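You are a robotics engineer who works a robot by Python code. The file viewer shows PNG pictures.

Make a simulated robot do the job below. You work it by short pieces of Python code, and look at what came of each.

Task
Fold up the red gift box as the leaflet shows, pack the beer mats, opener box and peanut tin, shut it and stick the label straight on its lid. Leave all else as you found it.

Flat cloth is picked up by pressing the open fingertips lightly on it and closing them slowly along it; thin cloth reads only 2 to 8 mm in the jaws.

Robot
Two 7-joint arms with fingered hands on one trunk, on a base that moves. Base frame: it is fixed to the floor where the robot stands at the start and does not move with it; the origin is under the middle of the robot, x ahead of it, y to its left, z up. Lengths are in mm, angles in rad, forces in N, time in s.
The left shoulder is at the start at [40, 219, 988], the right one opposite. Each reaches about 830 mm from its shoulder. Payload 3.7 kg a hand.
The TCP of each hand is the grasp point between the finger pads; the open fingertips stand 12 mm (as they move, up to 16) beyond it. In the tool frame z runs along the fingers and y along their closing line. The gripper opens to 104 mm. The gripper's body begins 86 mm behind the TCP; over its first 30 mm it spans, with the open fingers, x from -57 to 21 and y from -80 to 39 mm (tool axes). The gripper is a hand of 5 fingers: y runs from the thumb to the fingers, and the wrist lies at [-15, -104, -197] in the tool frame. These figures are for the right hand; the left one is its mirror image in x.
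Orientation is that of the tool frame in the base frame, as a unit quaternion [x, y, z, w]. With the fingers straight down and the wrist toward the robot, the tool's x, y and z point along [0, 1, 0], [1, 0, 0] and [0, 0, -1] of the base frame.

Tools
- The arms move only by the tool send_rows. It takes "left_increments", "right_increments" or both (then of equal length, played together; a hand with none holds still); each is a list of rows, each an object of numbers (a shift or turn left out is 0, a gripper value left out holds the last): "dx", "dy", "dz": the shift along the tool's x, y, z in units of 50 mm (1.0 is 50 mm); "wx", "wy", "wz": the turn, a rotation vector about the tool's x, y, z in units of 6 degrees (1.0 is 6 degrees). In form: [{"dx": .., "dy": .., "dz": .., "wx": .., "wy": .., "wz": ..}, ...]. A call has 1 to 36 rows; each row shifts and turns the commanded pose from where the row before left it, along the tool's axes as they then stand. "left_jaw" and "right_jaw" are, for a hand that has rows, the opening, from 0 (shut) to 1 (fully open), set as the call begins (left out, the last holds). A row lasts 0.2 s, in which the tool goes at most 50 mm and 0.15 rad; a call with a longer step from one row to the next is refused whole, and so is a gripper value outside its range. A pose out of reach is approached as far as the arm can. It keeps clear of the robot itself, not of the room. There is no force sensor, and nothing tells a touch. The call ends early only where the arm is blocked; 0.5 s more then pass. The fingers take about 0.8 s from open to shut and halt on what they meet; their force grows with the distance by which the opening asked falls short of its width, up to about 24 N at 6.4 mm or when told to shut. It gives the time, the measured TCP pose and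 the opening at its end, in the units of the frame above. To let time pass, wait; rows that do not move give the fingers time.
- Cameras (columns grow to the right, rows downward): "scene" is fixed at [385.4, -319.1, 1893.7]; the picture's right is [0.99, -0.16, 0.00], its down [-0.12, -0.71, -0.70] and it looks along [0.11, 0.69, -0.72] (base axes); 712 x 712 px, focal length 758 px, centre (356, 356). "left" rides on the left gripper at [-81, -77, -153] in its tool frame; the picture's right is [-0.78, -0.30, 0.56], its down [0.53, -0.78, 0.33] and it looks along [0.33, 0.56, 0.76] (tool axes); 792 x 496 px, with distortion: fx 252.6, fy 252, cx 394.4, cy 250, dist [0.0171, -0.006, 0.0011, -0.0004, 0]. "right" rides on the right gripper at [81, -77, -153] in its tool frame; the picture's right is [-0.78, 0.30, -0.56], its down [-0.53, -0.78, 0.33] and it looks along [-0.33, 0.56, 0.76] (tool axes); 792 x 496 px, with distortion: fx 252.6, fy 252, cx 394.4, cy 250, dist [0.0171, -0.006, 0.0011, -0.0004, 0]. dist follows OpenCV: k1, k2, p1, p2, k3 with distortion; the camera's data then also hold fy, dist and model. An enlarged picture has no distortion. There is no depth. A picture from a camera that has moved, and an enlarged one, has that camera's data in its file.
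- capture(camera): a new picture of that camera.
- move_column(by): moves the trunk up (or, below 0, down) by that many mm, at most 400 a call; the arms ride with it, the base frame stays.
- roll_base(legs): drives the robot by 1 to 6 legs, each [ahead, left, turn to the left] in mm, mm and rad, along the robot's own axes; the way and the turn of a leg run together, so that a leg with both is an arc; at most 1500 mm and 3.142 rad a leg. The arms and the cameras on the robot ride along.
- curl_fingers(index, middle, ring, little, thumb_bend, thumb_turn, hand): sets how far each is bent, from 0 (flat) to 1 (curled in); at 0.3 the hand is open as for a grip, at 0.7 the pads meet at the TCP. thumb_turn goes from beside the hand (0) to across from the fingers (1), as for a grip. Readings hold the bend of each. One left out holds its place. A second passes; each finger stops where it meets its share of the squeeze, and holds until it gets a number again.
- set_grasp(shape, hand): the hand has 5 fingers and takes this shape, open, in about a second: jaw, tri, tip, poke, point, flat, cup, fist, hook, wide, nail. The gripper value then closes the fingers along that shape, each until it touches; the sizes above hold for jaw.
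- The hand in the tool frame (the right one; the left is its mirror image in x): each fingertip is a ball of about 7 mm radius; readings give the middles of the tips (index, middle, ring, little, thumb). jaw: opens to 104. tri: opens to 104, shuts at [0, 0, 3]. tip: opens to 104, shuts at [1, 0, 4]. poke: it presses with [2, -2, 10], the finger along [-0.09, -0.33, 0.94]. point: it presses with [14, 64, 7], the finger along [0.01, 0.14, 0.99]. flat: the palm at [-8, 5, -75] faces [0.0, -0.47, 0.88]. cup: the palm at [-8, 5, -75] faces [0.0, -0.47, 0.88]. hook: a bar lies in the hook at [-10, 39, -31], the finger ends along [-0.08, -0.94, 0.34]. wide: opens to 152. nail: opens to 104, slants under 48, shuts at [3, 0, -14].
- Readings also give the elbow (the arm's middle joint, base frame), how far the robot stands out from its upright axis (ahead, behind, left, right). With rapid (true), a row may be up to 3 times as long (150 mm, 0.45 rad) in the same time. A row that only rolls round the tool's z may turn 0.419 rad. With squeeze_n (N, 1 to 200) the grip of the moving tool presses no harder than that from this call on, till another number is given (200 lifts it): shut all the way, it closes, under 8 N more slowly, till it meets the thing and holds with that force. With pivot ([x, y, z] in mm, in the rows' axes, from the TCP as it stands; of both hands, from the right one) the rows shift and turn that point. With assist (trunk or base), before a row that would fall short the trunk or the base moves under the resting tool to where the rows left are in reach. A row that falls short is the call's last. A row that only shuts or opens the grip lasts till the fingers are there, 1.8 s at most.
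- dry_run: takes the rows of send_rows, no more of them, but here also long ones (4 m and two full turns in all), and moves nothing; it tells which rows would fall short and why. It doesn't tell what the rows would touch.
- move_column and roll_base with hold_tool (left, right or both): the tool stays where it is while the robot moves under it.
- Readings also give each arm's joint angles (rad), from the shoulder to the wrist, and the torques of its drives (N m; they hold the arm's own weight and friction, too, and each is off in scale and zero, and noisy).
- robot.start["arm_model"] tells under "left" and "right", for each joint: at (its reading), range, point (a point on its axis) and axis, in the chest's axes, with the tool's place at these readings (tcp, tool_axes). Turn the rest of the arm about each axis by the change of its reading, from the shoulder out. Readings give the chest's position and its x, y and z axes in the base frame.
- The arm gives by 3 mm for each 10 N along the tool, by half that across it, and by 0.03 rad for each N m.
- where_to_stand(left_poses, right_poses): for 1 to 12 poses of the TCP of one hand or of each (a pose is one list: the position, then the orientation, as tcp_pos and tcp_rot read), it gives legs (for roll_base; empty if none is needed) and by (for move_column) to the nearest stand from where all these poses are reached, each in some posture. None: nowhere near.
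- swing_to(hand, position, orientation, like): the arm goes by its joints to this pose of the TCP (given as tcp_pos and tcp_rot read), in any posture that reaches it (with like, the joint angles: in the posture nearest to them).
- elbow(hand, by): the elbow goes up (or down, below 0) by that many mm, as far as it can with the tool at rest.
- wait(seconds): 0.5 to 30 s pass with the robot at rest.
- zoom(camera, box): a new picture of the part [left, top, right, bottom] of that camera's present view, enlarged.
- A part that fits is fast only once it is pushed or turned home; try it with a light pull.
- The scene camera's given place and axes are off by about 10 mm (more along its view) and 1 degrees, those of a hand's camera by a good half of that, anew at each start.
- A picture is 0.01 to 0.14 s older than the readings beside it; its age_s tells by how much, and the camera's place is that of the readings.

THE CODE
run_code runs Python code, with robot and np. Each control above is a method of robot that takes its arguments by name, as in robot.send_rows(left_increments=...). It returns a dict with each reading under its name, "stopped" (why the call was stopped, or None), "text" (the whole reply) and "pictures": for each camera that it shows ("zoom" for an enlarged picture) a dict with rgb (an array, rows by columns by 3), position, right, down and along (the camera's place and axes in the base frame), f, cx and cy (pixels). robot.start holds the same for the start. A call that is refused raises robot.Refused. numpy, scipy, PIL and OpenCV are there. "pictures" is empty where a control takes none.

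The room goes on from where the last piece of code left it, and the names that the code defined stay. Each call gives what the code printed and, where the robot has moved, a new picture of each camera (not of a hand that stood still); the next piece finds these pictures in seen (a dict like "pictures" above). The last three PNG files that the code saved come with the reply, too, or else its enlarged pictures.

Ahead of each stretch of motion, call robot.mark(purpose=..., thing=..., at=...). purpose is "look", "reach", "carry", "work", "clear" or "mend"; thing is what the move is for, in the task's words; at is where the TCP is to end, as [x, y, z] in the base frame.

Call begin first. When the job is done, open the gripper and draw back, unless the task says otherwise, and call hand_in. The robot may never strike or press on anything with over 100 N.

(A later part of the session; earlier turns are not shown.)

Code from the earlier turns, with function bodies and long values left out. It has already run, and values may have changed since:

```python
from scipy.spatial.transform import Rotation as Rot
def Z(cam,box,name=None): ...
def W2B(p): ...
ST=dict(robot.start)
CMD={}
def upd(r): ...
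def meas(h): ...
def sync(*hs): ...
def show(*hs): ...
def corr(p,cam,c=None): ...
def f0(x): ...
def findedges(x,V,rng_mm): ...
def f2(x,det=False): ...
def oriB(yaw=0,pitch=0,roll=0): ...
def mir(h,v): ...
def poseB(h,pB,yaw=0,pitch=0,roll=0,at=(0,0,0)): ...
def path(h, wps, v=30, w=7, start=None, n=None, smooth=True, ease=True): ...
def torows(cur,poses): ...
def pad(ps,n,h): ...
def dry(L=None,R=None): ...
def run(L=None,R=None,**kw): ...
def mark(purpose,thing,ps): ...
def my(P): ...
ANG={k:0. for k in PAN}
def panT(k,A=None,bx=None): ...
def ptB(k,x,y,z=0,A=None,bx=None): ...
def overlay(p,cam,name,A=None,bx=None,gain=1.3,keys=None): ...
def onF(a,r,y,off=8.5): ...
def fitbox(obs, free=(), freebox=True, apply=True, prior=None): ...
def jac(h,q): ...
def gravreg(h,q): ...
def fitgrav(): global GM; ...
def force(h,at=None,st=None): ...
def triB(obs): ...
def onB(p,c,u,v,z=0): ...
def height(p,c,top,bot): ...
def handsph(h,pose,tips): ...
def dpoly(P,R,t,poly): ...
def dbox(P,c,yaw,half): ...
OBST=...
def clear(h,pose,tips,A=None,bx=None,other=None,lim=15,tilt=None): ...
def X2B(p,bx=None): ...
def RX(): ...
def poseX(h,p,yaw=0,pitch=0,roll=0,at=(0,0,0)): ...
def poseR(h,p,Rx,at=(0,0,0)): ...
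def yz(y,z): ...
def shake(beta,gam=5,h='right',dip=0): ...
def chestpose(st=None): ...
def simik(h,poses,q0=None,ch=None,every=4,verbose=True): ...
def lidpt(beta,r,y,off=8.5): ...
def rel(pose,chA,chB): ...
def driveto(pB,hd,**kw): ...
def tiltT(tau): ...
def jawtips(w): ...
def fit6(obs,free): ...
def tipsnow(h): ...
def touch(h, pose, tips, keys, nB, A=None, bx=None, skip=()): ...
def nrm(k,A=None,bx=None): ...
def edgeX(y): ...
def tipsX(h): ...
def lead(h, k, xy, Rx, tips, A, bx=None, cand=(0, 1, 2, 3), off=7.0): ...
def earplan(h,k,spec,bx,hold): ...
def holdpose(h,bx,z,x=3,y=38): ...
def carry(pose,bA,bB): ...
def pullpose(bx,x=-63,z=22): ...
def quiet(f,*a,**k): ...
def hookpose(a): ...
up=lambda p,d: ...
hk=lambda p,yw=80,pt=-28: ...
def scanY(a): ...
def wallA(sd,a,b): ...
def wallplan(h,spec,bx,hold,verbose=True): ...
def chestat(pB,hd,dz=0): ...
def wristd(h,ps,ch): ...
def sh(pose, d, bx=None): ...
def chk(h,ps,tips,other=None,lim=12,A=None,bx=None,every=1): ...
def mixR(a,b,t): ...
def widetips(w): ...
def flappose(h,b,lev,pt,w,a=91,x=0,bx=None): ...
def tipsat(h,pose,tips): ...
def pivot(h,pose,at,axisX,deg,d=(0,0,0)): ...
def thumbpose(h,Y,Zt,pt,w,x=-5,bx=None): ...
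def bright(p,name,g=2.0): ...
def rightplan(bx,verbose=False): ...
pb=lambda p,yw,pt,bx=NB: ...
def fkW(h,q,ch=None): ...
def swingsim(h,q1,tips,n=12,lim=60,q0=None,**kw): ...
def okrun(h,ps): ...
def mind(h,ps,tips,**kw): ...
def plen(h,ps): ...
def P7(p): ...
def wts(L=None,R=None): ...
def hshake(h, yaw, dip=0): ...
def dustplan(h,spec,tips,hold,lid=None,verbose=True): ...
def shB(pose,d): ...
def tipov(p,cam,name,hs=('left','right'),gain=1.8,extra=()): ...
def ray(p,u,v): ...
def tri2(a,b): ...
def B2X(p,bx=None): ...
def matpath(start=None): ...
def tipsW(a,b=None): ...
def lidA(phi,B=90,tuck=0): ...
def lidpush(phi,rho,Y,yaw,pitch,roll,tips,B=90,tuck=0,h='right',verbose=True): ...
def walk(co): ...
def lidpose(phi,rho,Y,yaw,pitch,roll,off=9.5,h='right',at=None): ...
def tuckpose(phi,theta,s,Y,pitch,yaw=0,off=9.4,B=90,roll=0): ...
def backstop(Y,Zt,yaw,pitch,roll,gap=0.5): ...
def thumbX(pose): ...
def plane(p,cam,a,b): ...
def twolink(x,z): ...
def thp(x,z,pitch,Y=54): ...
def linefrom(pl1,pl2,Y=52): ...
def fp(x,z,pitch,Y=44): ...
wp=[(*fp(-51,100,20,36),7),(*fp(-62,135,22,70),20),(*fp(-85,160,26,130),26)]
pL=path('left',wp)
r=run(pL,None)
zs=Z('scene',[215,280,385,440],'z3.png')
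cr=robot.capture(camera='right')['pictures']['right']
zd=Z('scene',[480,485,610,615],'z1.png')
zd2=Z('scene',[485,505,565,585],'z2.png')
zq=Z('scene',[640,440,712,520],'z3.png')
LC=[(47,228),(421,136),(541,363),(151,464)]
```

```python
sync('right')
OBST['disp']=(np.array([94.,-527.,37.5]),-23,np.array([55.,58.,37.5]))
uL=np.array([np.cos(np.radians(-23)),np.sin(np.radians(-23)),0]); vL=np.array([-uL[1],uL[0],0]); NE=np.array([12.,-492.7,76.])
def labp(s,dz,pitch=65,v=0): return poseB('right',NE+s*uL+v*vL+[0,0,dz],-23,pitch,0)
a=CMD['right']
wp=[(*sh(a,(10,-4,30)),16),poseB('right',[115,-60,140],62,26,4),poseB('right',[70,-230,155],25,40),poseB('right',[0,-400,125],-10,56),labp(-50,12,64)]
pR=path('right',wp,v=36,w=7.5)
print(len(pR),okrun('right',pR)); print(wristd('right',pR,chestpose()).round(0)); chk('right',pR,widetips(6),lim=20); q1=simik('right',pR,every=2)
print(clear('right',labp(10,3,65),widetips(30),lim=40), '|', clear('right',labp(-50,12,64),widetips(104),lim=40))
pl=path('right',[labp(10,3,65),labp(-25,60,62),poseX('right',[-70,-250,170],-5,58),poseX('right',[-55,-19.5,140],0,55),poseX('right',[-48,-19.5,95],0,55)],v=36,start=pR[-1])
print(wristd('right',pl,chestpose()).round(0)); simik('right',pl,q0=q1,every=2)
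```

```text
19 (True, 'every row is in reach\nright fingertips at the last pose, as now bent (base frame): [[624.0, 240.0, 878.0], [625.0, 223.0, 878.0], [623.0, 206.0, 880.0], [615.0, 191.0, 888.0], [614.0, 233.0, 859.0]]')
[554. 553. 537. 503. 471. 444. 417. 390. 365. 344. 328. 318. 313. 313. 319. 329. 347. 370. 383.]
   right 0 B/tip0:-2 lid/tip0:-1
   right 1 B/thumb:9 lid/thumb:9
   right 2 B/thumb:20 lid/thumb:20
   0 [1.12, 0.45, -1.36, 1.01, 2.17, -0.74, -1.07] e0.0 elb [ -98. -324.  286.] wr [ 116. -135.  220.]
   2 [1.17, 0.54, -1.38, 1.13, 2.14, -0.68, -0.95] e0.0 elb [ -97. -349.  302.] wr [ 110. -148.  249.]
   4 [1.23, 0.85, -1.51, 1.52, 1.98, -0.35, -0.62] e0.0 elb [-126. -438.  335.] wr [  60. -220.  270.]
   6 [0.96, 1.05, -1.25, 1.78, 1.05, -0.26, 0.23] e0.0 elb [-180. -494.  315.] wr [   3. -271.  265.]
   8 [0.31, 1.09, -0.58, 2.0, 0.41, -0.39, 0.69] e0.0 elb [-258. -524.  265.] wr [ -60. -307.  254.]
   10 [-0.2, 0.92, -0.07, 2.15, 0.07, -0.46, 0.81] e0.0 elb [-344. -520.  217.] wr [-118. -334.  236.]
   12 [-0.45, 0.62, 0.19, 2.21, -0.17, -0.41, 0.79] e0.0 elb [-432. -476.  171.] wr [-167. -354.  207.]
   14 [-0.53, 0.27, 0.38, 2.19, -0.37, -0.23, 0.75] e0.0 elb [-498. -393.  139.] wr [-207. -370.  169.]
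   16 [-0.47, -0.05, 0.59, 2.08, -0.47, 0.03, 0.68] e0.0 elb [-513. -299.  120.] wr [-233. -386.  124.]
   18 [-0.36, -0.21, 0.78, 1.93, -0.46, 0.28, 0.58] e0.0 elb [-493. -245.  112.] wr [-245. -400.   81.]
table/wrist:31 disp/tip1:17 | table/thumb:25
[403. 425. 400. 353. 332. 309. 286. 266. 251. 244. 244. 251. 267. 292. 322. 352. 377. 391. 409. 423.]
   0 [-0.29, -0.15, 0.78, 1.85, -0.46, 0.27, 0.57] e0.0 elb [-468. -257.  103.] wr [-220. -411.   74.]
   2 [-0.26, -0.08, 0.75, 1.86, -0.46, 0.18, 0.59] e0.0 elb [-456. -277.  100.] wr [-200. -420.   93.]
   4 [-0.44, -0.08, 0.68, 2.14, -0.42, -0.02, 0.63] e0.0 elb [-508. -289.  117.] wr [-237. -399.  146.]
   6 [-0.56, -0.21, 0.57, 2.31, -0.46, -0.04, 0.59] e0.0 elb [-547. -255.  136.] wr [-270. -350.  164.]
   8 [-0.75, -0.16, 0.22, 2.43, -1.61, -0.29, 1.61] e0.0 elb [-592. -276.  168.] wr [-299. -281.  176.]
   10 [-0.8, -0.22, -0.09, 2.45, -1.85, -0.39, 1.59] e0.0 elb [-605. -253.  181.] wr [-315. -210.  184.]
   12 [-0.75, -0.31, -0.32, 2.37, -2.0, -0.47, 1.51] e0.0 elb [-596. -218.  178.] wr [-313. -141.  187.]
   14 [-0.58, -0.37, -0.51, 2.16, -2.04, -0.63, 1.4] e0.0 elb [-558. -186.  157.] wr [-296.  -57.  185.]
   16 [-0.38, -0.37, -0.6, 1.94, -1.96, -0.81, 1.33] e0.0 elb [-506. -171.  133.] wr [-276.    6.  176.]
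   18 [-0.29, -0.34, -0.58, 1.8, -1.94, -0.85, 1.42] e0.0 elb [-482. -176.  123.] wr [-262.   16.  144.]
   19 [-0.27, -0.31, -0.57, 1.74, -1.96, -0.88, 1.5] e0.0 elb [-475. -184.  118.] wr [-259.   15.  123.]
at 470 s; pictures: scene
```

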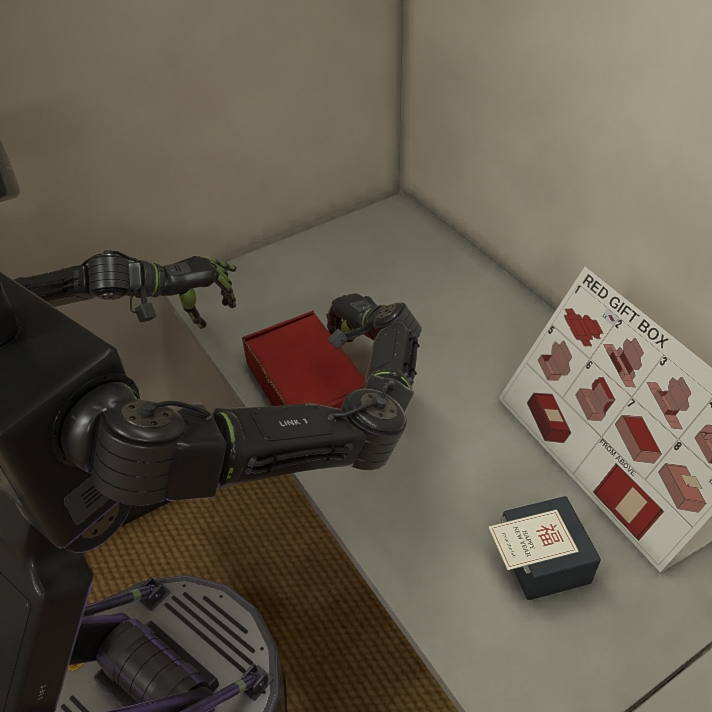

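```python
def longdry(h,wps):
    rows=torows(CMD[h],wps)
    return robot.dry_run(**{h+'_increments':rows})['text']
chain=[w_[:2] for w_ in wp]+[labp(10,3,65),labp(-15,60,60),poseB('right',[20,-380,165],-15,54),poseB('right',[20,-240,170],-8,52),poseB('right',[0,-110,165],-8,52),poseX('right',[-50,-19.5,150],0,52),poseX('right',[-48,-19.5,95],0,55)]
print(longdry('right',chain))
ps=path('right',chain[len(wp):],v=36,start=pR[-1]); print(wristd('right',ps,chestpose()).round(0)); simik('right',ps,q0=q1,every=2)
P_=lambda pose:[float(x) for x in pose[0]]+[float(x) for x in Rot.from_matrix(pose[1]).as_quat()]
print(robot.where_to_stand(right_poses=[P_(labp(10,3,65)),P_(chain[-2]),P_(chain[-1])])['text'][:400])
```

```text
every row is in reach
right fingertips at the last pose, as now bent (base frame): [[394.0, 649.0, 883.0], [400.0, 633.0, 883.0], [402.0, 616.0, 885.0], [399.0, 600.0, 894.0], [384.0, 639.0, 865.0]]
[403. 425. 396. 350. 331. 312. 297. 287. 281. 278. 279. 285. 294. 306. 321. 343. 367. 381. 405. 423.]
   0 [-0.29, -0.15, 0.78, 1.85, -0.46, 0.27, 0.57] e0.0 elb [-468. -257.  104.] wr [-220. -411.   74.]
   2 [-0.28, -0.06, 0.74, 1.88, -0.45, 0.14, 0.6] e0.0 elb [-459. -283.  101.] wr [-200. -421.   98.]
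   4 [-0.42, 0.05, 0.61, 2.14, -0.37, -0.19, 0.63] e0.0 elb [-490. -326.  115.] wr [-210. -400.  166.]
   6 [-0.38, 0.07, 0.42, 2.27, -0.38, -0.4, 0.56] e0.0 elb [-478. -324.  111.] wr [-197. -341.  195.]
   8 [-0.35, -0.03, 0.25, 2.33, -0.47, -0.46, 0.49] e0.0 elb [-476. -290.  106.] wr [-199. -284.  204.]
   10 [-0.32, -0.14, 0.08, 2.33, -0.58, -0.49, 0.42] e0.0 elb [-474. -247.  106.] wr [-200. -226.  209.]
   12 [-0.32, -0.37, -0.07, 2.27, -0.88, -0.41, 0.45] e0.0 elb [-487. -176.  124.] wr [-207. -156.  208.]
   14 [-0.33, -0.37, -0.31, 2.16, -1.39, -0.54, 0.86] e0.0 elb [-491. -173.  127.] wr [-222.  -86.  204.]
   16 [-0.3, -0.37, -0.57, 1.98, -1.73, -0.79, 1.13] e0.0 elb [-485. -167.  127.] wr [-252.   -2.  196.]
   18 [-0.26, -0.3, -0.61, 1.82, -1.85, -0.9, 1.36] e0.0 elb [-472. -185.  117.] wr [-260.   15.  149.]
   19 [-0.24, -0.26, -0.61, 1.74, -1.89, -0.94, 1.47] e0.0 elb [-463. -196.  111.] wr [-259.   15.  123.]
legs: []
by: 0.0
at 470 s; pictures: scene
```

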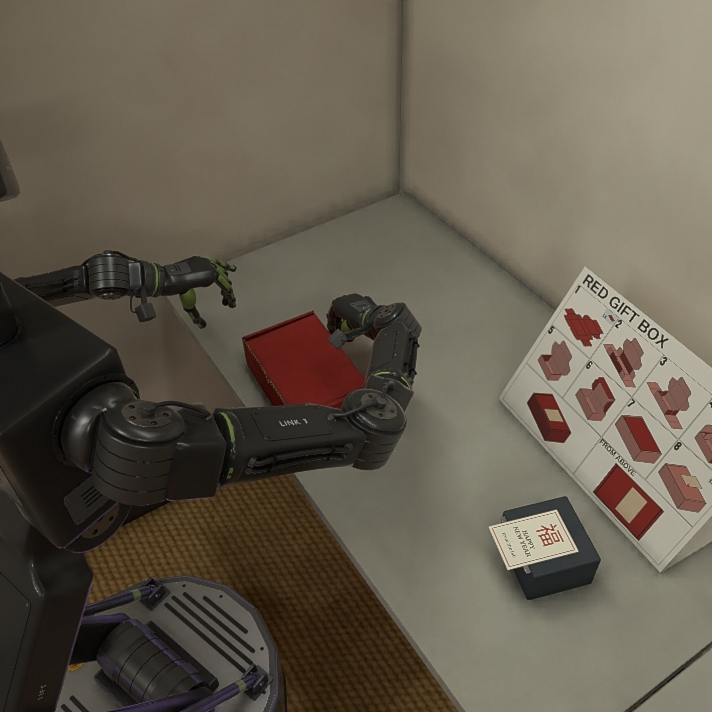

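```python
p1=path('right',[(*sh(a,(12,-4,24)),14),(*poseB('right',[120,-25,135],70,24,5),34)])
mark('clear','gift box',p1)
r=run(None,p1); print(r['stopped'])
robot.mark(purpose='reach',thing='label',at=[float(x) for x in labp(-42,8,64)[0]])
r=upd(robot.set_grasp(shape='tri',hand='right')); print(ST['right_fingertips'],ST['right_width']); TRI_OPEN=np.array(ST['right_fingertips'])
sync('right')
pR=path('right',[poseB('right',[70,-220,155],27,40),poseB('right',[0,-400,125],-10,56),labp(-42,8,64)],v=36,w=7.5)
ok=okrun('right',pR); print(len(pR),ok[0]); chk('right',pR[3:],widetips(30),lim=20); chk('right',pR[:4],widetips(104),lim=20)
if ok[0]:
    r=run(None,pR,right_jaw=0.27); print(r['stopped']); show('right'); print(ST['right_fingertips'])
```

```text
None
[[8.8, 56.9, 2.7], [-9.9, 57.4, 3.7], [-25.1, -7.8, -52.4], [-35.9, -8.2, -57.7], [-0.2, -58.1, 1.8]] 97.4
16 True
None
right tcpB [ -25.  -474.8   83.3] err [ 1.7  1.5 -0.7] rot err [ 0.  -0.1  0.3] w 28.2 bend [0.59, 0.6, 0.95, 0.96, 0.6, 1.0]
   q [0.738, 1.302, -2.051, 1.89, 2.251, 1.918, -0.586] elbowB [-257.4 -549.1  329.8] tq [6.18, 8.82, 2.71, 2.11, -0.42, 0.97, -0.23]
   tipsB [[-9.7, -472.0, 100.5], [-16.0, -487.9, 99.7], [-82.7, -478.0, 100.9], [-92.9, -485.6, 103.5], [-31.9, -471.9, 61.6]]
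t 476.9 base [26.7, 375.0, 0.744] chest [30.0, 376.4, 1193.2]
[[8.5, 21.1, 4.2], [-8.6, 20.6, 4.8], [-25.2, -6.9, -54.5], [-36.2, -7.4, -61.5], [0.0, -22.8, 2.7]]
at 477 s; pictures: scene, right
```

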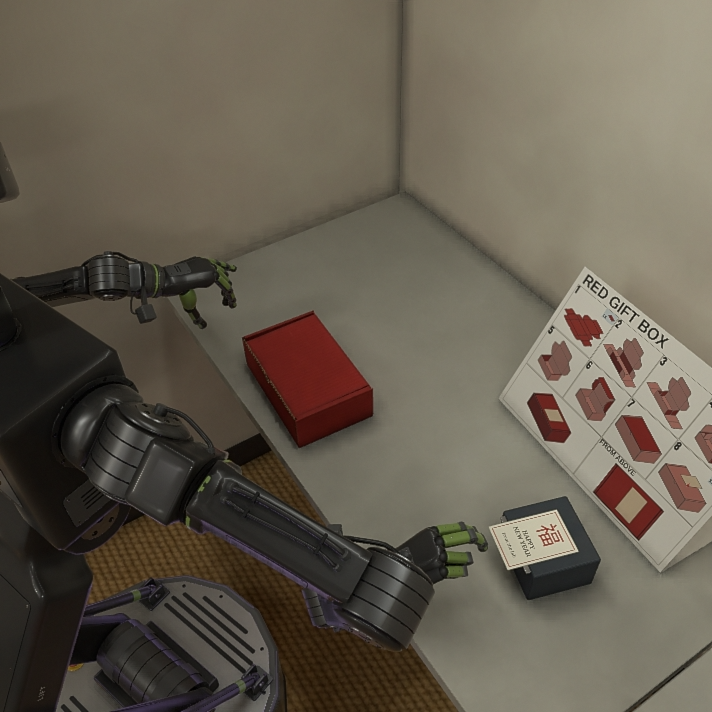

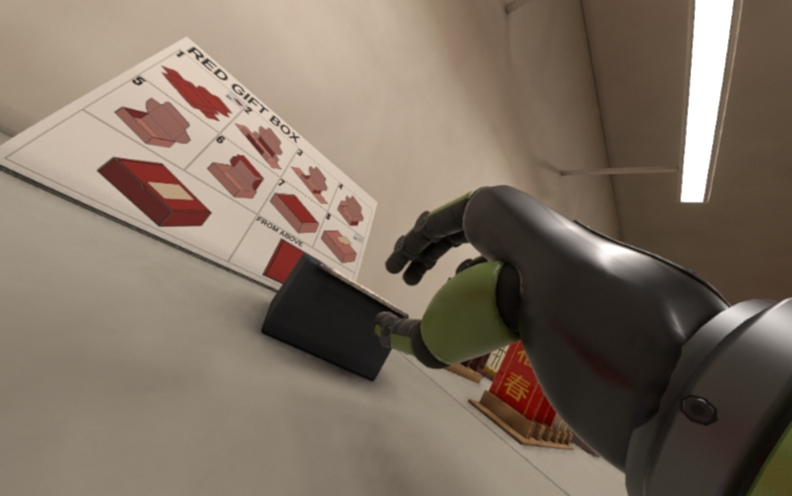

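```python
zr=Z('right',[290,220,440,350],'z1.png'); bright(zr,'z1.png',1.8)
zd=Z('scene',[440,480,590,620],'z2.png'); tipov(zd,'scene','z2.png',hs=('right',),gain=1.4)
zb=Z('scene',[230,300,385,455],'z3.png'); bright(zb,'z3.png',1.7)
chain=[labp(10,3,65),labp(-15,60,60),poseB('right',[20,-380,165],-15,54),poseB('right',[20,-240,170],-8,52),poseB('right',[0,-110,165],-8,52),poseX('right',[-50,-19.5,150],0,52),poseX('right',[-48,-19.5,95],0,55)]
print(longdry('right',chain))
```

```text
every row is in reach
right fingertips at the last pose, as now bent (base frame): [[398.0, 655.0, 891.0], [404.0, 639.0, 891.0], [349.0, 603.0, 902.0], [346.0, 590.0, 905.0], [377.0, 639.0, 856.0]]
at 477 s; pictures: scene, z1.png, z2.png, z3.png
```

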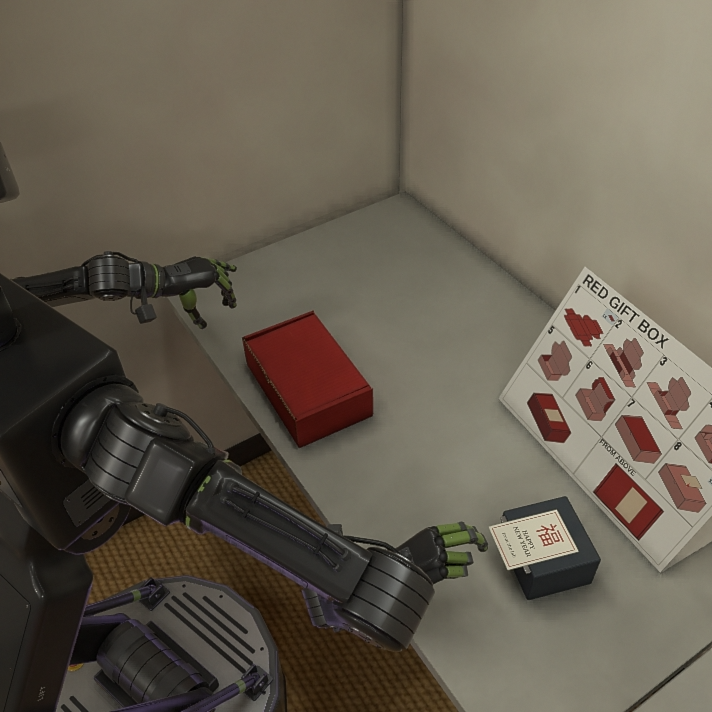

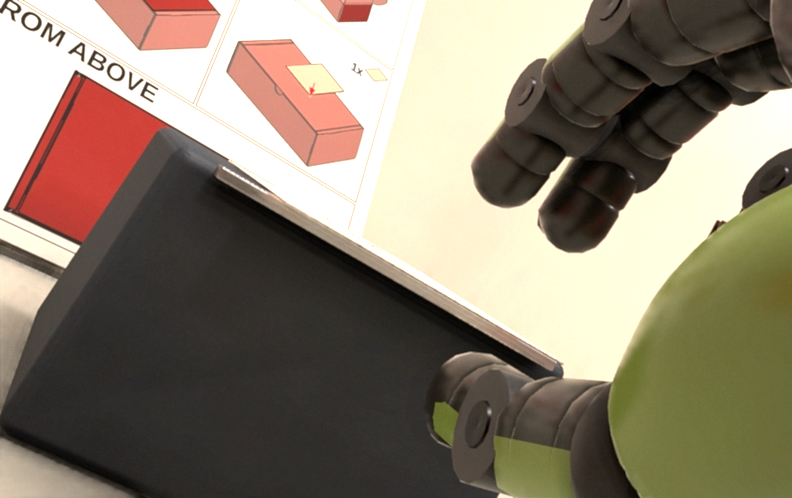

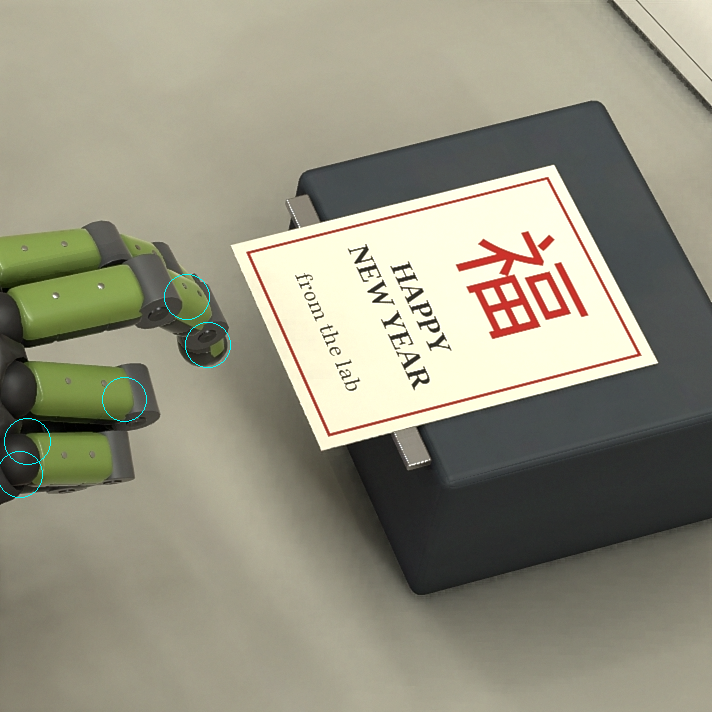

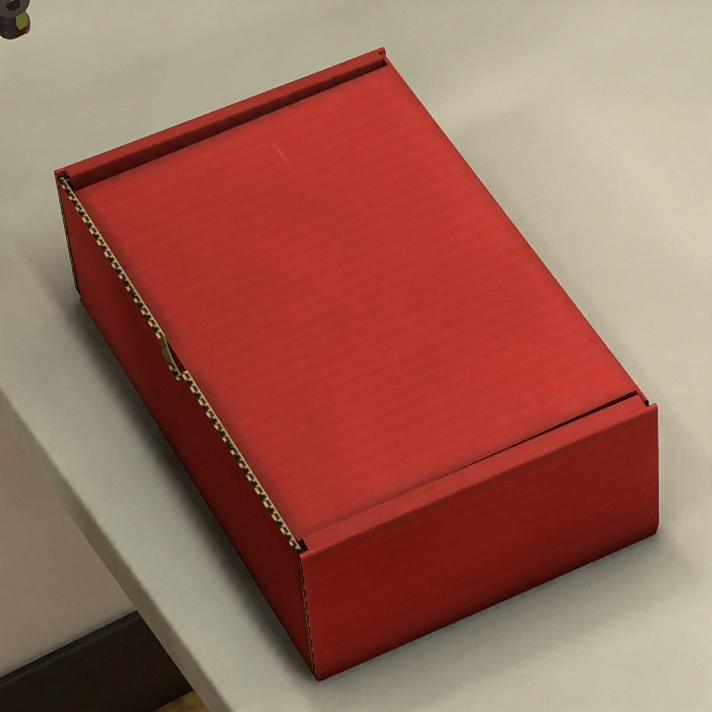

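```python
zr2=Z('right',[305,245,345,285],'z1.png'); bright(zr2,'z1.png',1.3)
zr3=Z('right',[365,280,420,330],'z2.png'); bright(zr3,'z2.png',1.3)
for sc,rt in (((286,200),(218,168)),((408,466),(560,366)),((231,244),(229,160))):
    q_,e_=tri2((zd,'scene',*sc),(zr,'right',*rt)); print(q_,e_,'s,v',((q_-NE)@uL).round(1),((q_-NE)@vL).round(1))
print(W2B(corr(zr,'right')['position']))
```

```text
[  54.4 -456.4   72.2] [0.7 1.2 0.8] s,v 24.8 50.0
[  14.4 -548.    72.9] [2.1 1.6 1.5] s,v 23.8 -50.0
[  33.  -451.2   72. ] [-4.7 -7.9 -5.4] s,v 3.1 46.4
[-144.1 -342.3   76.7]
at 477 s; pictures: z1.png, z2.png
```

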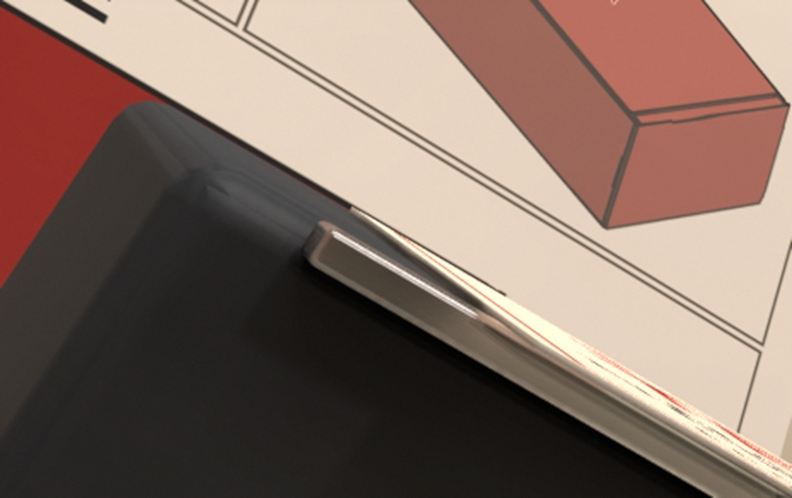

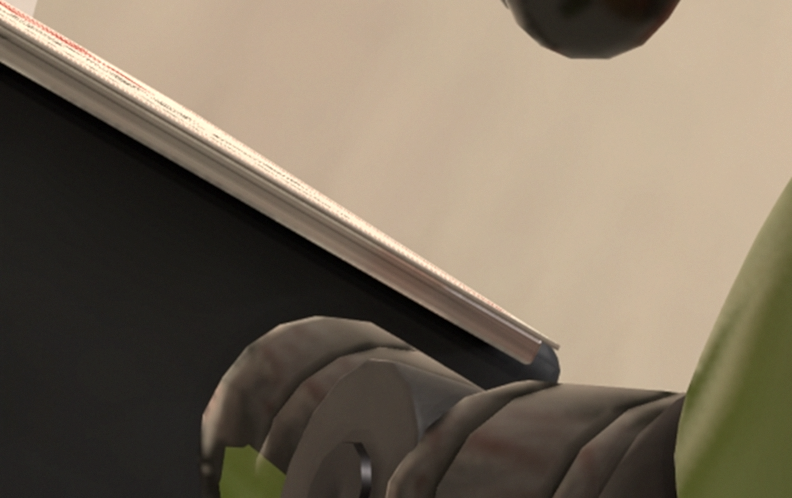

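```python
qs=[]
for sc,(pp_,rt) in (((231,244),(zr2,(540,352))),((322,449),(zr3,(559,346))),((555,165),(zr2,(351,208)))):
    q_,e_=tri2((zd,'scene',*sc),(pp_,'right',*rt)); qs.append(q_); print(q_,e_,'s,v',((q_-NE)@uL).round(1),((q_-NE)@vL).round(1))
q_=np.array([onB(zd,'scene',u,v,73.5) for u,v in ((231,244),(322,449),(555,165),(657,362))]); print(q_.round(1), ((q_-NE)@uL).round(1), ((q_-NE)@vL).round(1))
```

```text
[  27.2 -458.2   73.7] [1.4 2.1 1.5] s,v 0.5 37.7
[  -2.3 -527.5   74. ] [1.4 1.1 1. ] s,v 0.4 -37.6
[ 132.  -502.7   74.2] [0.9 1.5 1.1] s,v 114.4 37.7
[[  28.4 -456.8   73.5]
 [  -1.1 -526.6   73.5]
 [ 133.2 -501.6   73.5]
 [ 103.4 -570.7   73.5]] [  1.1   1.2 115.1 114.7] [ 39.5 -36.4  39.2 -36.1]
at 477 s; pictures: none, as the robot has not moved
```

```python
NE=np.array([12.2,-493.3,74.]); sync('right')
pR=path('right',[(*labp(-10,6.5,65),14),(*labp(10,5.5,65),8)])
ok=okrun('right',pR); print(len(pR),ok[0])
mark('reach','label',pR)
r=run(None,pR); print(r['stopped']); show('right')
tb=np.array([W2B(t) for t in tipsW('right')])-NE; print('s',(tb@uL).round(1),'v',(tb@vL).round(1),'z',tb[:,2].round(1))
zr=Z('right',[290,220,460,370],'z1.png'); bright(zr,'z1.png',1.6)
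```

```text
6 True
None
right tcpB [  19.7 -498.1   79.2] err [-1.7 -0.9 -0.3] rot err [ 0.2 -0.1 -0. ] w 28.2 bend [0.59, 0.6, 0.95, 0.96, 0.6, 1.0]
   q [0.773, 1.288, -1.995, 1.744, 2.299, 1.78, -0.531] elbowB [-251.4 -546.3  328.5] tq [6.92, 9.62, 2.94, 1.99, -0.52, 1.07, -0.19]
   tipsB [[34.8, -495.3, 96.6], [28.4, -511.2, 95.8], [-38.3, -500.9, 95.9], [-48.6, -508.4, 98.4], [13.2, -495.2, 57.4]]
t 478.4 base [26.7, 375.0, 0.744] chest [30.2, 376.5, 1193.2]
s [ 21.5  21.9 -43.5 -50.1   1.6] v [  7.  -10.1 -26.7 -37.7  -1.4] z [ 22.6  21.8  21.9  24.4 -16.6]
at 478 s; pictures: scene, right, z1.png
```

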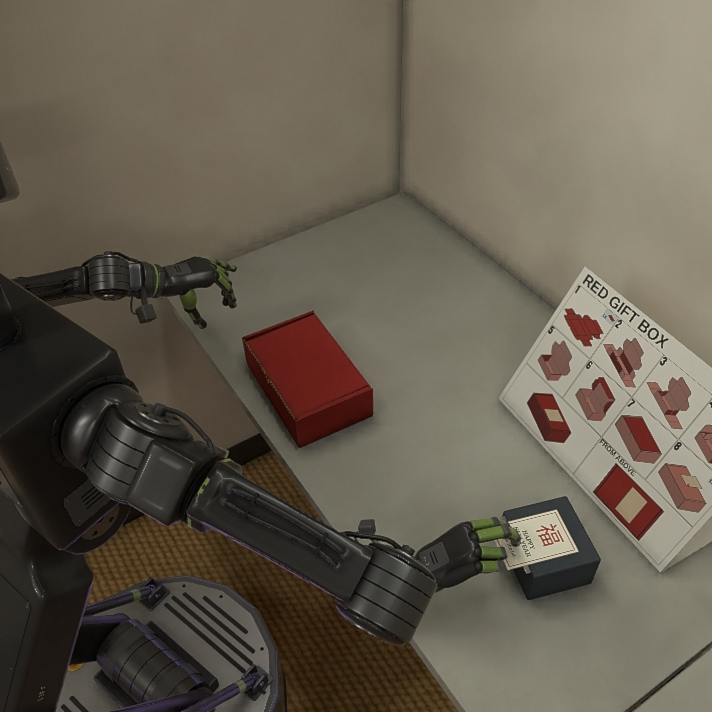

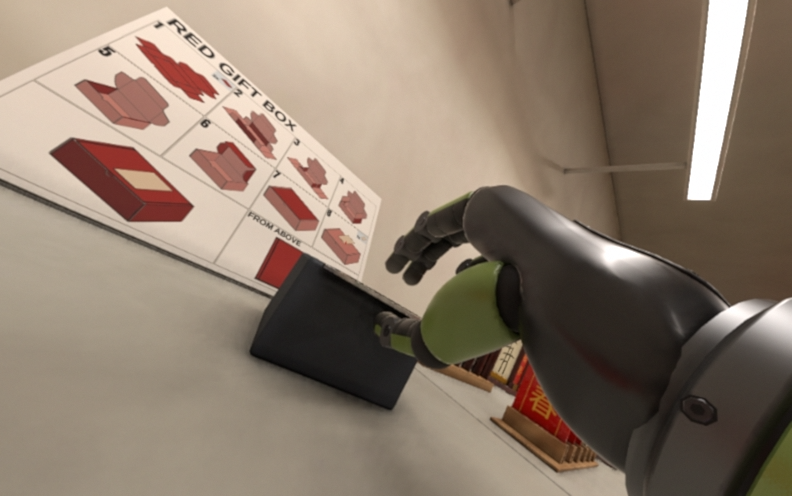

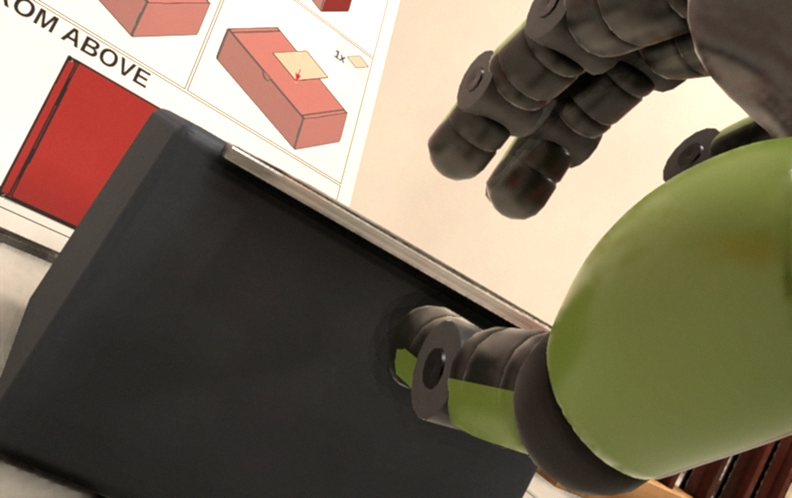

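```python
a=CMD['right']
pR=[shB(a,1.2*uL+1.2*vL+[0,0,-0.5])]*2
mark('reach','label',pR)
r=run(None,pR,right_jaw=0.0,squeeze_n=7); print(r['stopped'])
r=upd(robot.wait(seconds=0.6)); show('right'); print(ST['right_fingertips'])
tb=np.array([W2B(t) for t in tipsW('right')])-NE; print('s',(tb@uL).round(1),'v',(tb@vL).round(1),'z',tb[:,2].round(1))
zr=Z('right',[290,220,460,370],'z1.png'); bright(zr,'z1.png',1.6)
zd=Z('scene',[470,490,600,610],'z2.png'); bright(zd,'z2.png',1.3)
```

```text
None
right tcpB [  21.9 -497.5   78.3] err [-1.1 -0.9 -0.7] rot err [ 0.2 -0.1 -0. ] w 2.4 bend [0.7, 0.71, 0.95, 0.96, 0.68, 1.0]
   q [0.775, 1.285, -1.993, 1.738, 2.3, 1.777, -0.532] elbowB [-248.7 -544.6  329.8] tq [7.17, 9.51, 2.86, 1.86, -0.44, 0.9, -0.11]
   tipsB [[30.2, -491.2, 81.4], [22.9, -508.0, 81.0], [-36.2, -500.3, 95.0], [-46.5, -507.9, 97.5], [20.3, -495.9, 67.3]]
t 479.9 base [26.7, 375.0, 0.744] chest [30.2, 376.5, 1193.2]
[[9.1, 5.0, 3.4], [-9.2, 4.6, 3.4], [-25.2, -6.9, -54.5], [-36.2, -7.4, -61.5], [0.8, -10.9, 2.8]]
s [ 15.7  15.6 -41.8 -48.3   8.5] v [  9.   -9.3 -25.4 -36.4   0.7] z [ 7.4  7.  21.  23.5 -6.7]
at 480 s; pictures: scene, right, z1.png, z2.png
```

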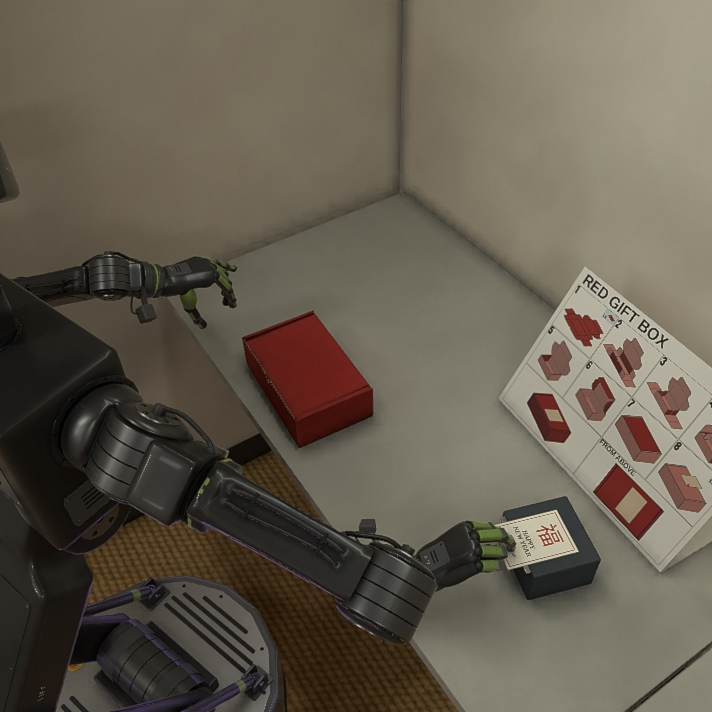

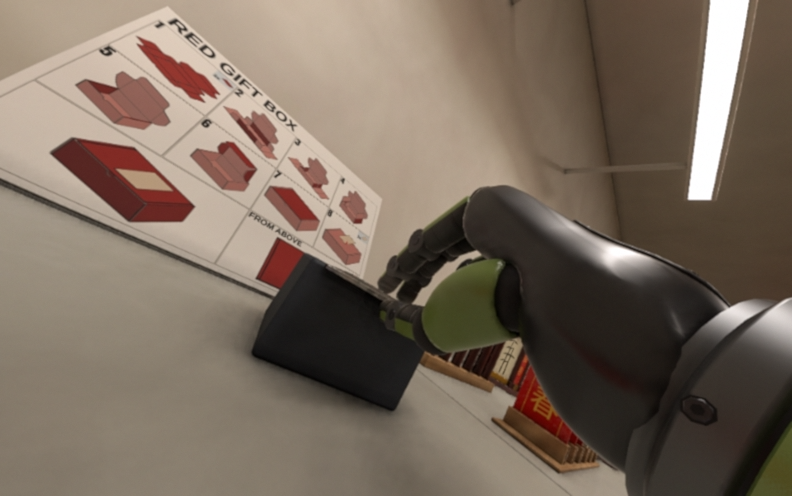

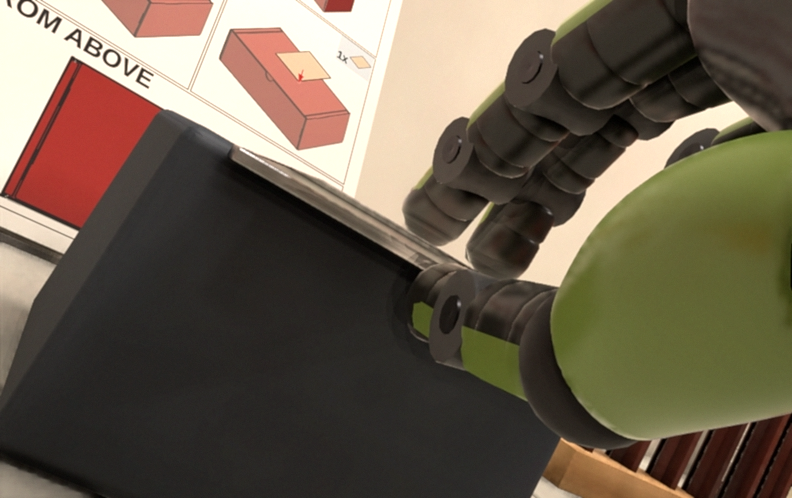

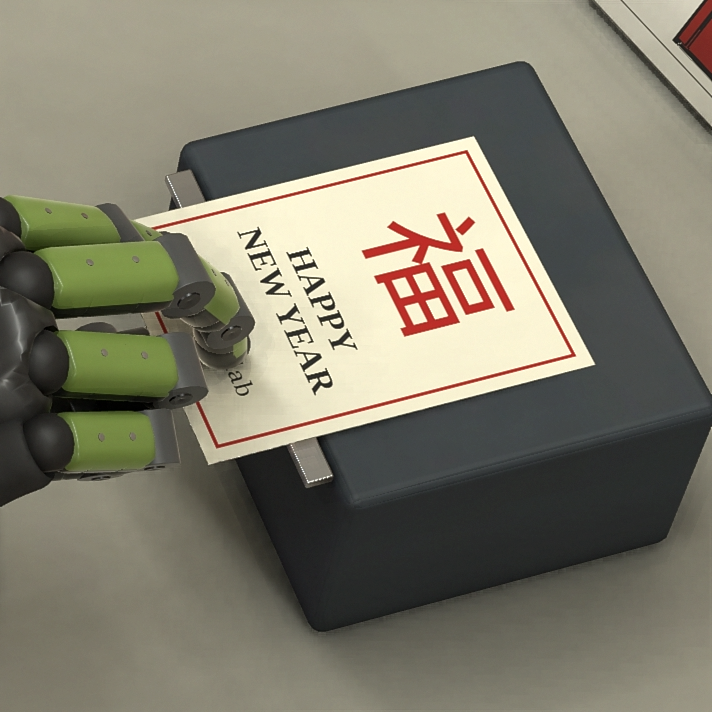

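```python
sync('right')
pR=path('right',[(*labp(8,12,65),4),(*labp(0,30,65),6)])
print(len(pR),okrun('right',pR)[0])
mark('work','label',pR)
r=run(None,pR); print(r['stopped']); show('right'); print(ST['right_fingertips']); force('right',at=(0,0,3))
zr=Z('right',[270,200,460,370],'z1.png'); bright(zr,'z1.png',1.6)
zd=Z('scene',[460,480,600,610],'z2.png'); bright(zd,'z2.png',1.3)
```

```text
7 True
None
right tcpB [  11.9 -491.8  105.2] err [-0.3  1.5  1.2] rot err [-0.2  0.2  0. ] w 0.8 bend [0.71, 0.71, 1.0, 1.0, 0.69, 1.0]
   q [0.796, 1.361, -1.981, 1.861, 2.269, 1.78, -0.606] elbowB [-260.2 -555.1  348.5] tq [6.33, 9.24, 3.18, 2.34, -0.55, 0.94, -0.15]
   tipsB [[20.1, -486.0, 107.2], [12.7, -501.2, 107.7], [-53.9, -491.4, 128.9], [-64.0, -499.8, 130.3], [10.1, -490.9, 97.1]]
t 481.7 base [26.7, 375.0, 0.744] chest [30.0, 376.4, 1193.2]
[[8.5, 4.1, 3.9], [-8.4, 4.1, 3.0], [-25.4, -4.4, -65.0], [-37.1, -5.8, -71.0], [0.1, -8.2, 1.7]]
right pushes with (B) [-0.7 -0.1  0.3] resid [ 1.2  0.4 -0.   0.9  0.  -0.1 -0.2]
at 482 s; pictures: scene, right, z1.png, z2.png
```

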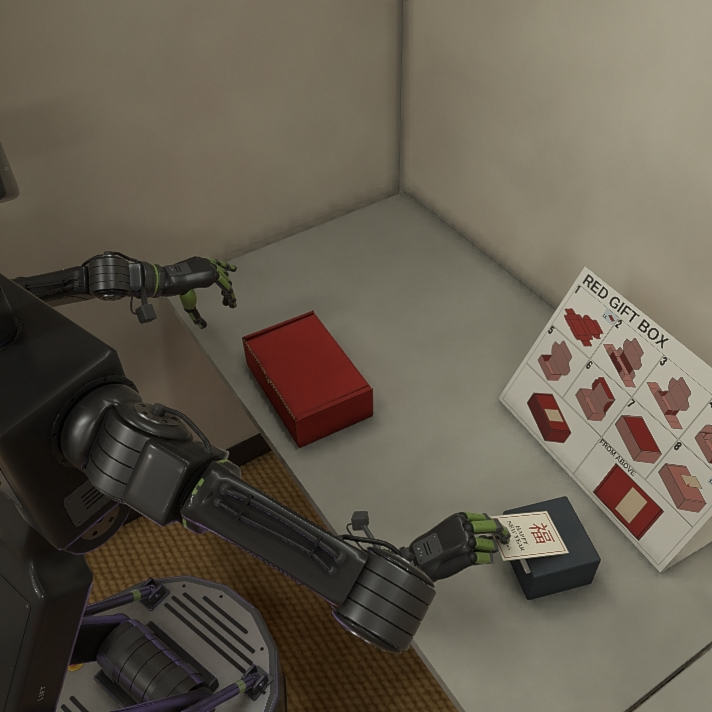

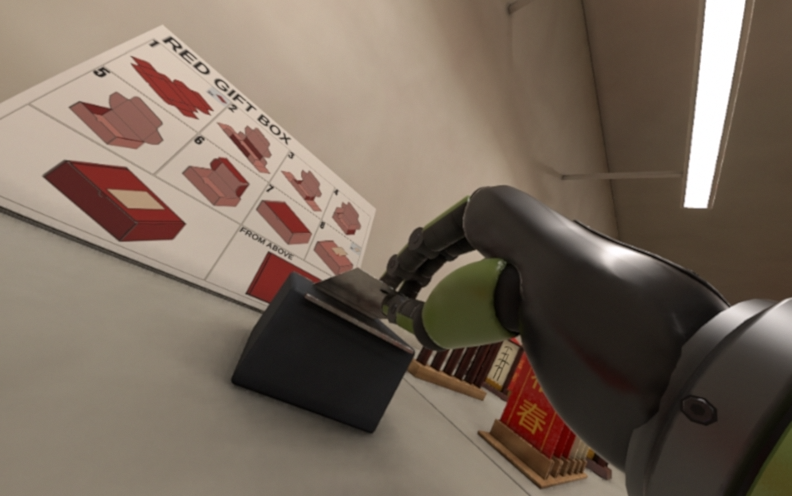

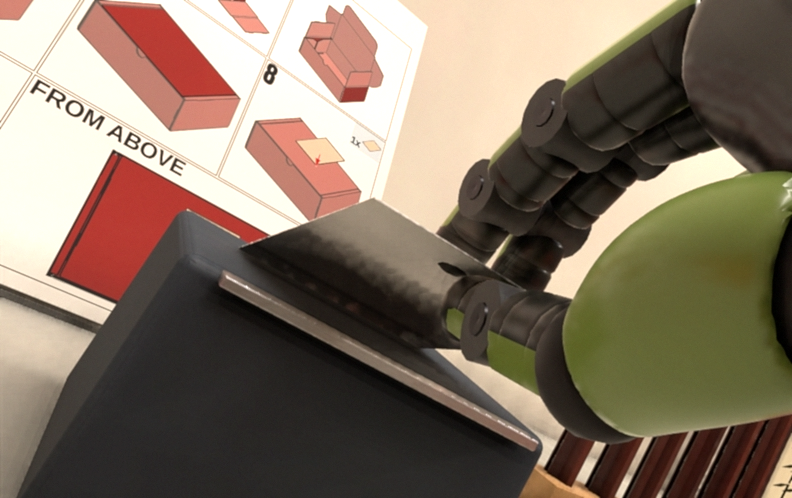

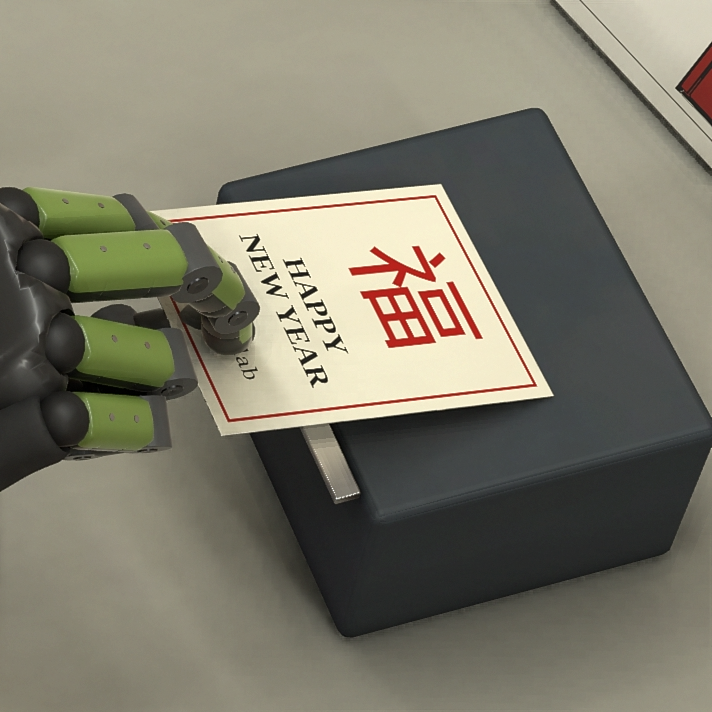

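```python
oS=[(zb,'scene','sL',(-77.7,198,-1.4),(55,171)),(zb,'scene','sL',(77.7,198,-1.4),(383,47)),(zb,'scene','sR',(-77.7,-198,-1.4),(300,553)),(zb,'scene','sR',(77.7,-198,-1.4),(657,405)),(zb,'scene','sR',(-77.7,-119.5,-1.4),(318,681)),(zb,'scene','sR',(77.7,-119.5,-1.4),(657,532))]
fitbox(oS,apply=False)
cl=robot.capture(camera='left')['pictures']['left']
oL=[(cl,'left','sL',(-77.7,198,-1.4),(462,321)),(cl,'left','sL',(77.7,198,-1.4),(434,238)),(cl,'left','sR',(77.7,-198,-1.4),(614,117)),(cl,'left','F',(-153,0,0),(600,255)),(cl,'left','sL',(-77.7,119.5,-1.4),(499,361))]
fitbox(oL,apply=True)
wp=[(*labp(-6,62,65),12),(*labp(-12,92,63,15),22),poseB('right',[15,-380,178],-17,60),poseB('right',[15,-240,180],-11,58),poseB('right',[-2,-110,178],-9,58),poseX('right',[-34,-19.5,164],0,58)]
pR=path('right',wp,v=32)
ok=okrun('right',pR); print(len(pR),ok); print(wristd('right',pR,chestpose()).round(0))
tLc=np.array(ST['left_fingertips'])*[-1,1,1]
chk('right',pR[3:],widetips(2),other=('left',meas('left'),tLc),lim=30,every=3); simik('right',pR,every=3)
```

```text
box [ 7.1  6.6 -8.9] {} res [-0.6 -0.7  0.2 -0.7  0.3  1.   0.3 -0.5 -0.8  0.6  0.6  0.1]
box [12.6  5.4 -9.3] {} res [-0.8  1.8 -0.  -0.8  0.5 -0.2 -1.2 -2.1  0.9  0.7]
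21 (True, 'every row is in reach\nright fingertips at the last pose, as now bent (base frame): [[403.0, 657.0, 946.0], [409.0, 641.0, 946.0], [355.0, 606.0, 975.0], [354.0, 593.0, 976.0], [399.0, 647.0, 936.0]]')
[396. 387. 376. 358. 336. 323. 310. 299. 292. 287. 285. 286. 289. 295. 303. 313. 325. 341. 360. 381. 392.]
   0 [0.79, 1.37, -1.98, 1.88, 2.26, 1.79, -0.61] e0.0 elb [-261. -559.  348.] wr [-200. -420.   96.]
   3 [0.85, 1.49, -1.95, 2.04, 2.25, 1.74, -0.7] e0.0 elb [-282. -572.  375.] wr [-204. -414.  140.]
   6 [0.91, 1.47, -1.9, 2.22, 2.28, 1.71, -0.91] e0.0 elb [-274. -569.  373.] wr [-203. -359.  180.]
   9 [0.94, 1.25, -1.87, 2.3, 2.32, 1.82, -1.12] e0.0 elb [-225. -537.  334.] wr [-205. -282.  191.]
   12 [0.96, 0.97, -1.83, 2.29, 2.36, 1.94, -1.29] e0.0 elb [-174. -480.  294.] wr [-207. -205.  196.]
   15 [0.79, 0.68, -1.62, 2.2, 2.26, 1.98, -1.54] e0.0 elb [-163. -406.  227.] wr [-219. -120.  195.]
   18 [0.7, 0.37, -1.52, 2.01, 2.15, 1.98, -1.7] e0.0 elb [-174. -318.  179.] wr [-236.  -32.  188.]
   20 [0.67, 0.22, -1.52, 1.87, 2.12, 1.98, -1.72] e0.0 elb [-184. -274.  166.] wr [-246.   13.  180.]
at 482 s; pictures: scene
```

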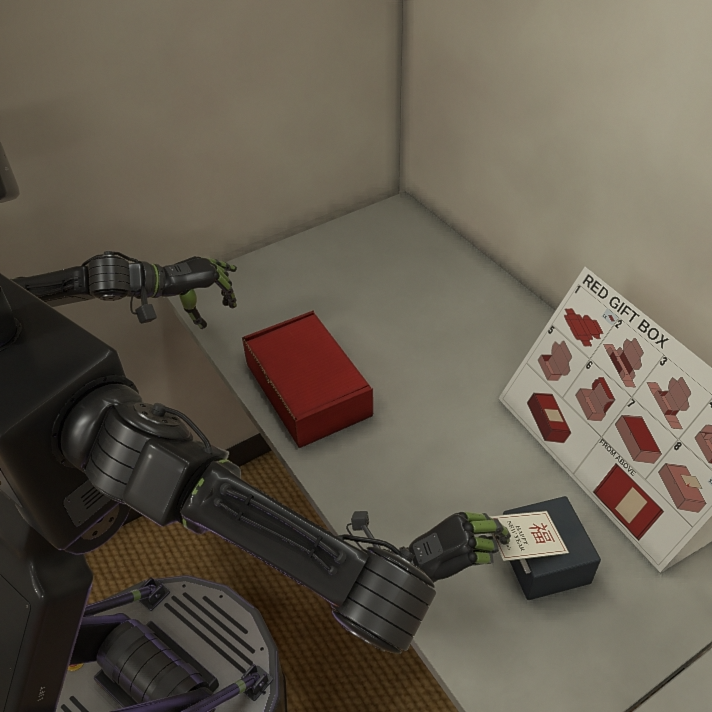

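```python
mark('carry','label',pR)
r=run(None,pR); print(r['stopped']); show('right'); print(ST['right_fingertips']); print(tipsX('right').round(1))
cl=robot.capture(camera='left')['pictures']['left']; bright(cl,'l.png',1.4)
zd=Z('scene',[225,285,385,445],'z2.png'); bright(zd,'z2.png',1.4)
```

```text
None
right tcpB [-22.1  -9.  161.8] err [ 2.1 -0.7 -2.2] rot err [-0.2 -0.2  0.1] w 1.2 bend [0.71, 0.71, 1.0, 1.0, 0.69, 1.0]
   q [0.422, 0.183, -1.257, 1.874, 1.908, 1.724, -1.833] elbowB [-247.3 -277.1  126.7] tq [9.42, -1.83, 2.84, 5.82, -0.93, -0.23, -0.12]
   tipsB [[-15.3, -1.5, 163.2], [-18.8, -18.0, 163.8], [-83.7, -24.2, 193.3], [-90.4, -35.0, 194.3], [-24.9, -8.4, 153.9]]
t 487.1 base [26.7, 375.0, 0.744] chest [29.1, 377.4, 1192.7]
[[8.5, 4.1, 3.9], [-8.4, 4.1, 3.0], [-25.1, -4.0, -66.2], [-36.8, -5.8, -70.8], [0.1, -8.2, 1.7]]
[[-26.4 -11.3 163.2]
 [-27.1 -28.2 163.8]
 [-90.2 -44.9 193.3]
 [-95.1 -56.6 194.3]
 [-34.7 -19.8 153.9]]
at 487 s; pictures: scene, right, l.png, z2.png
```

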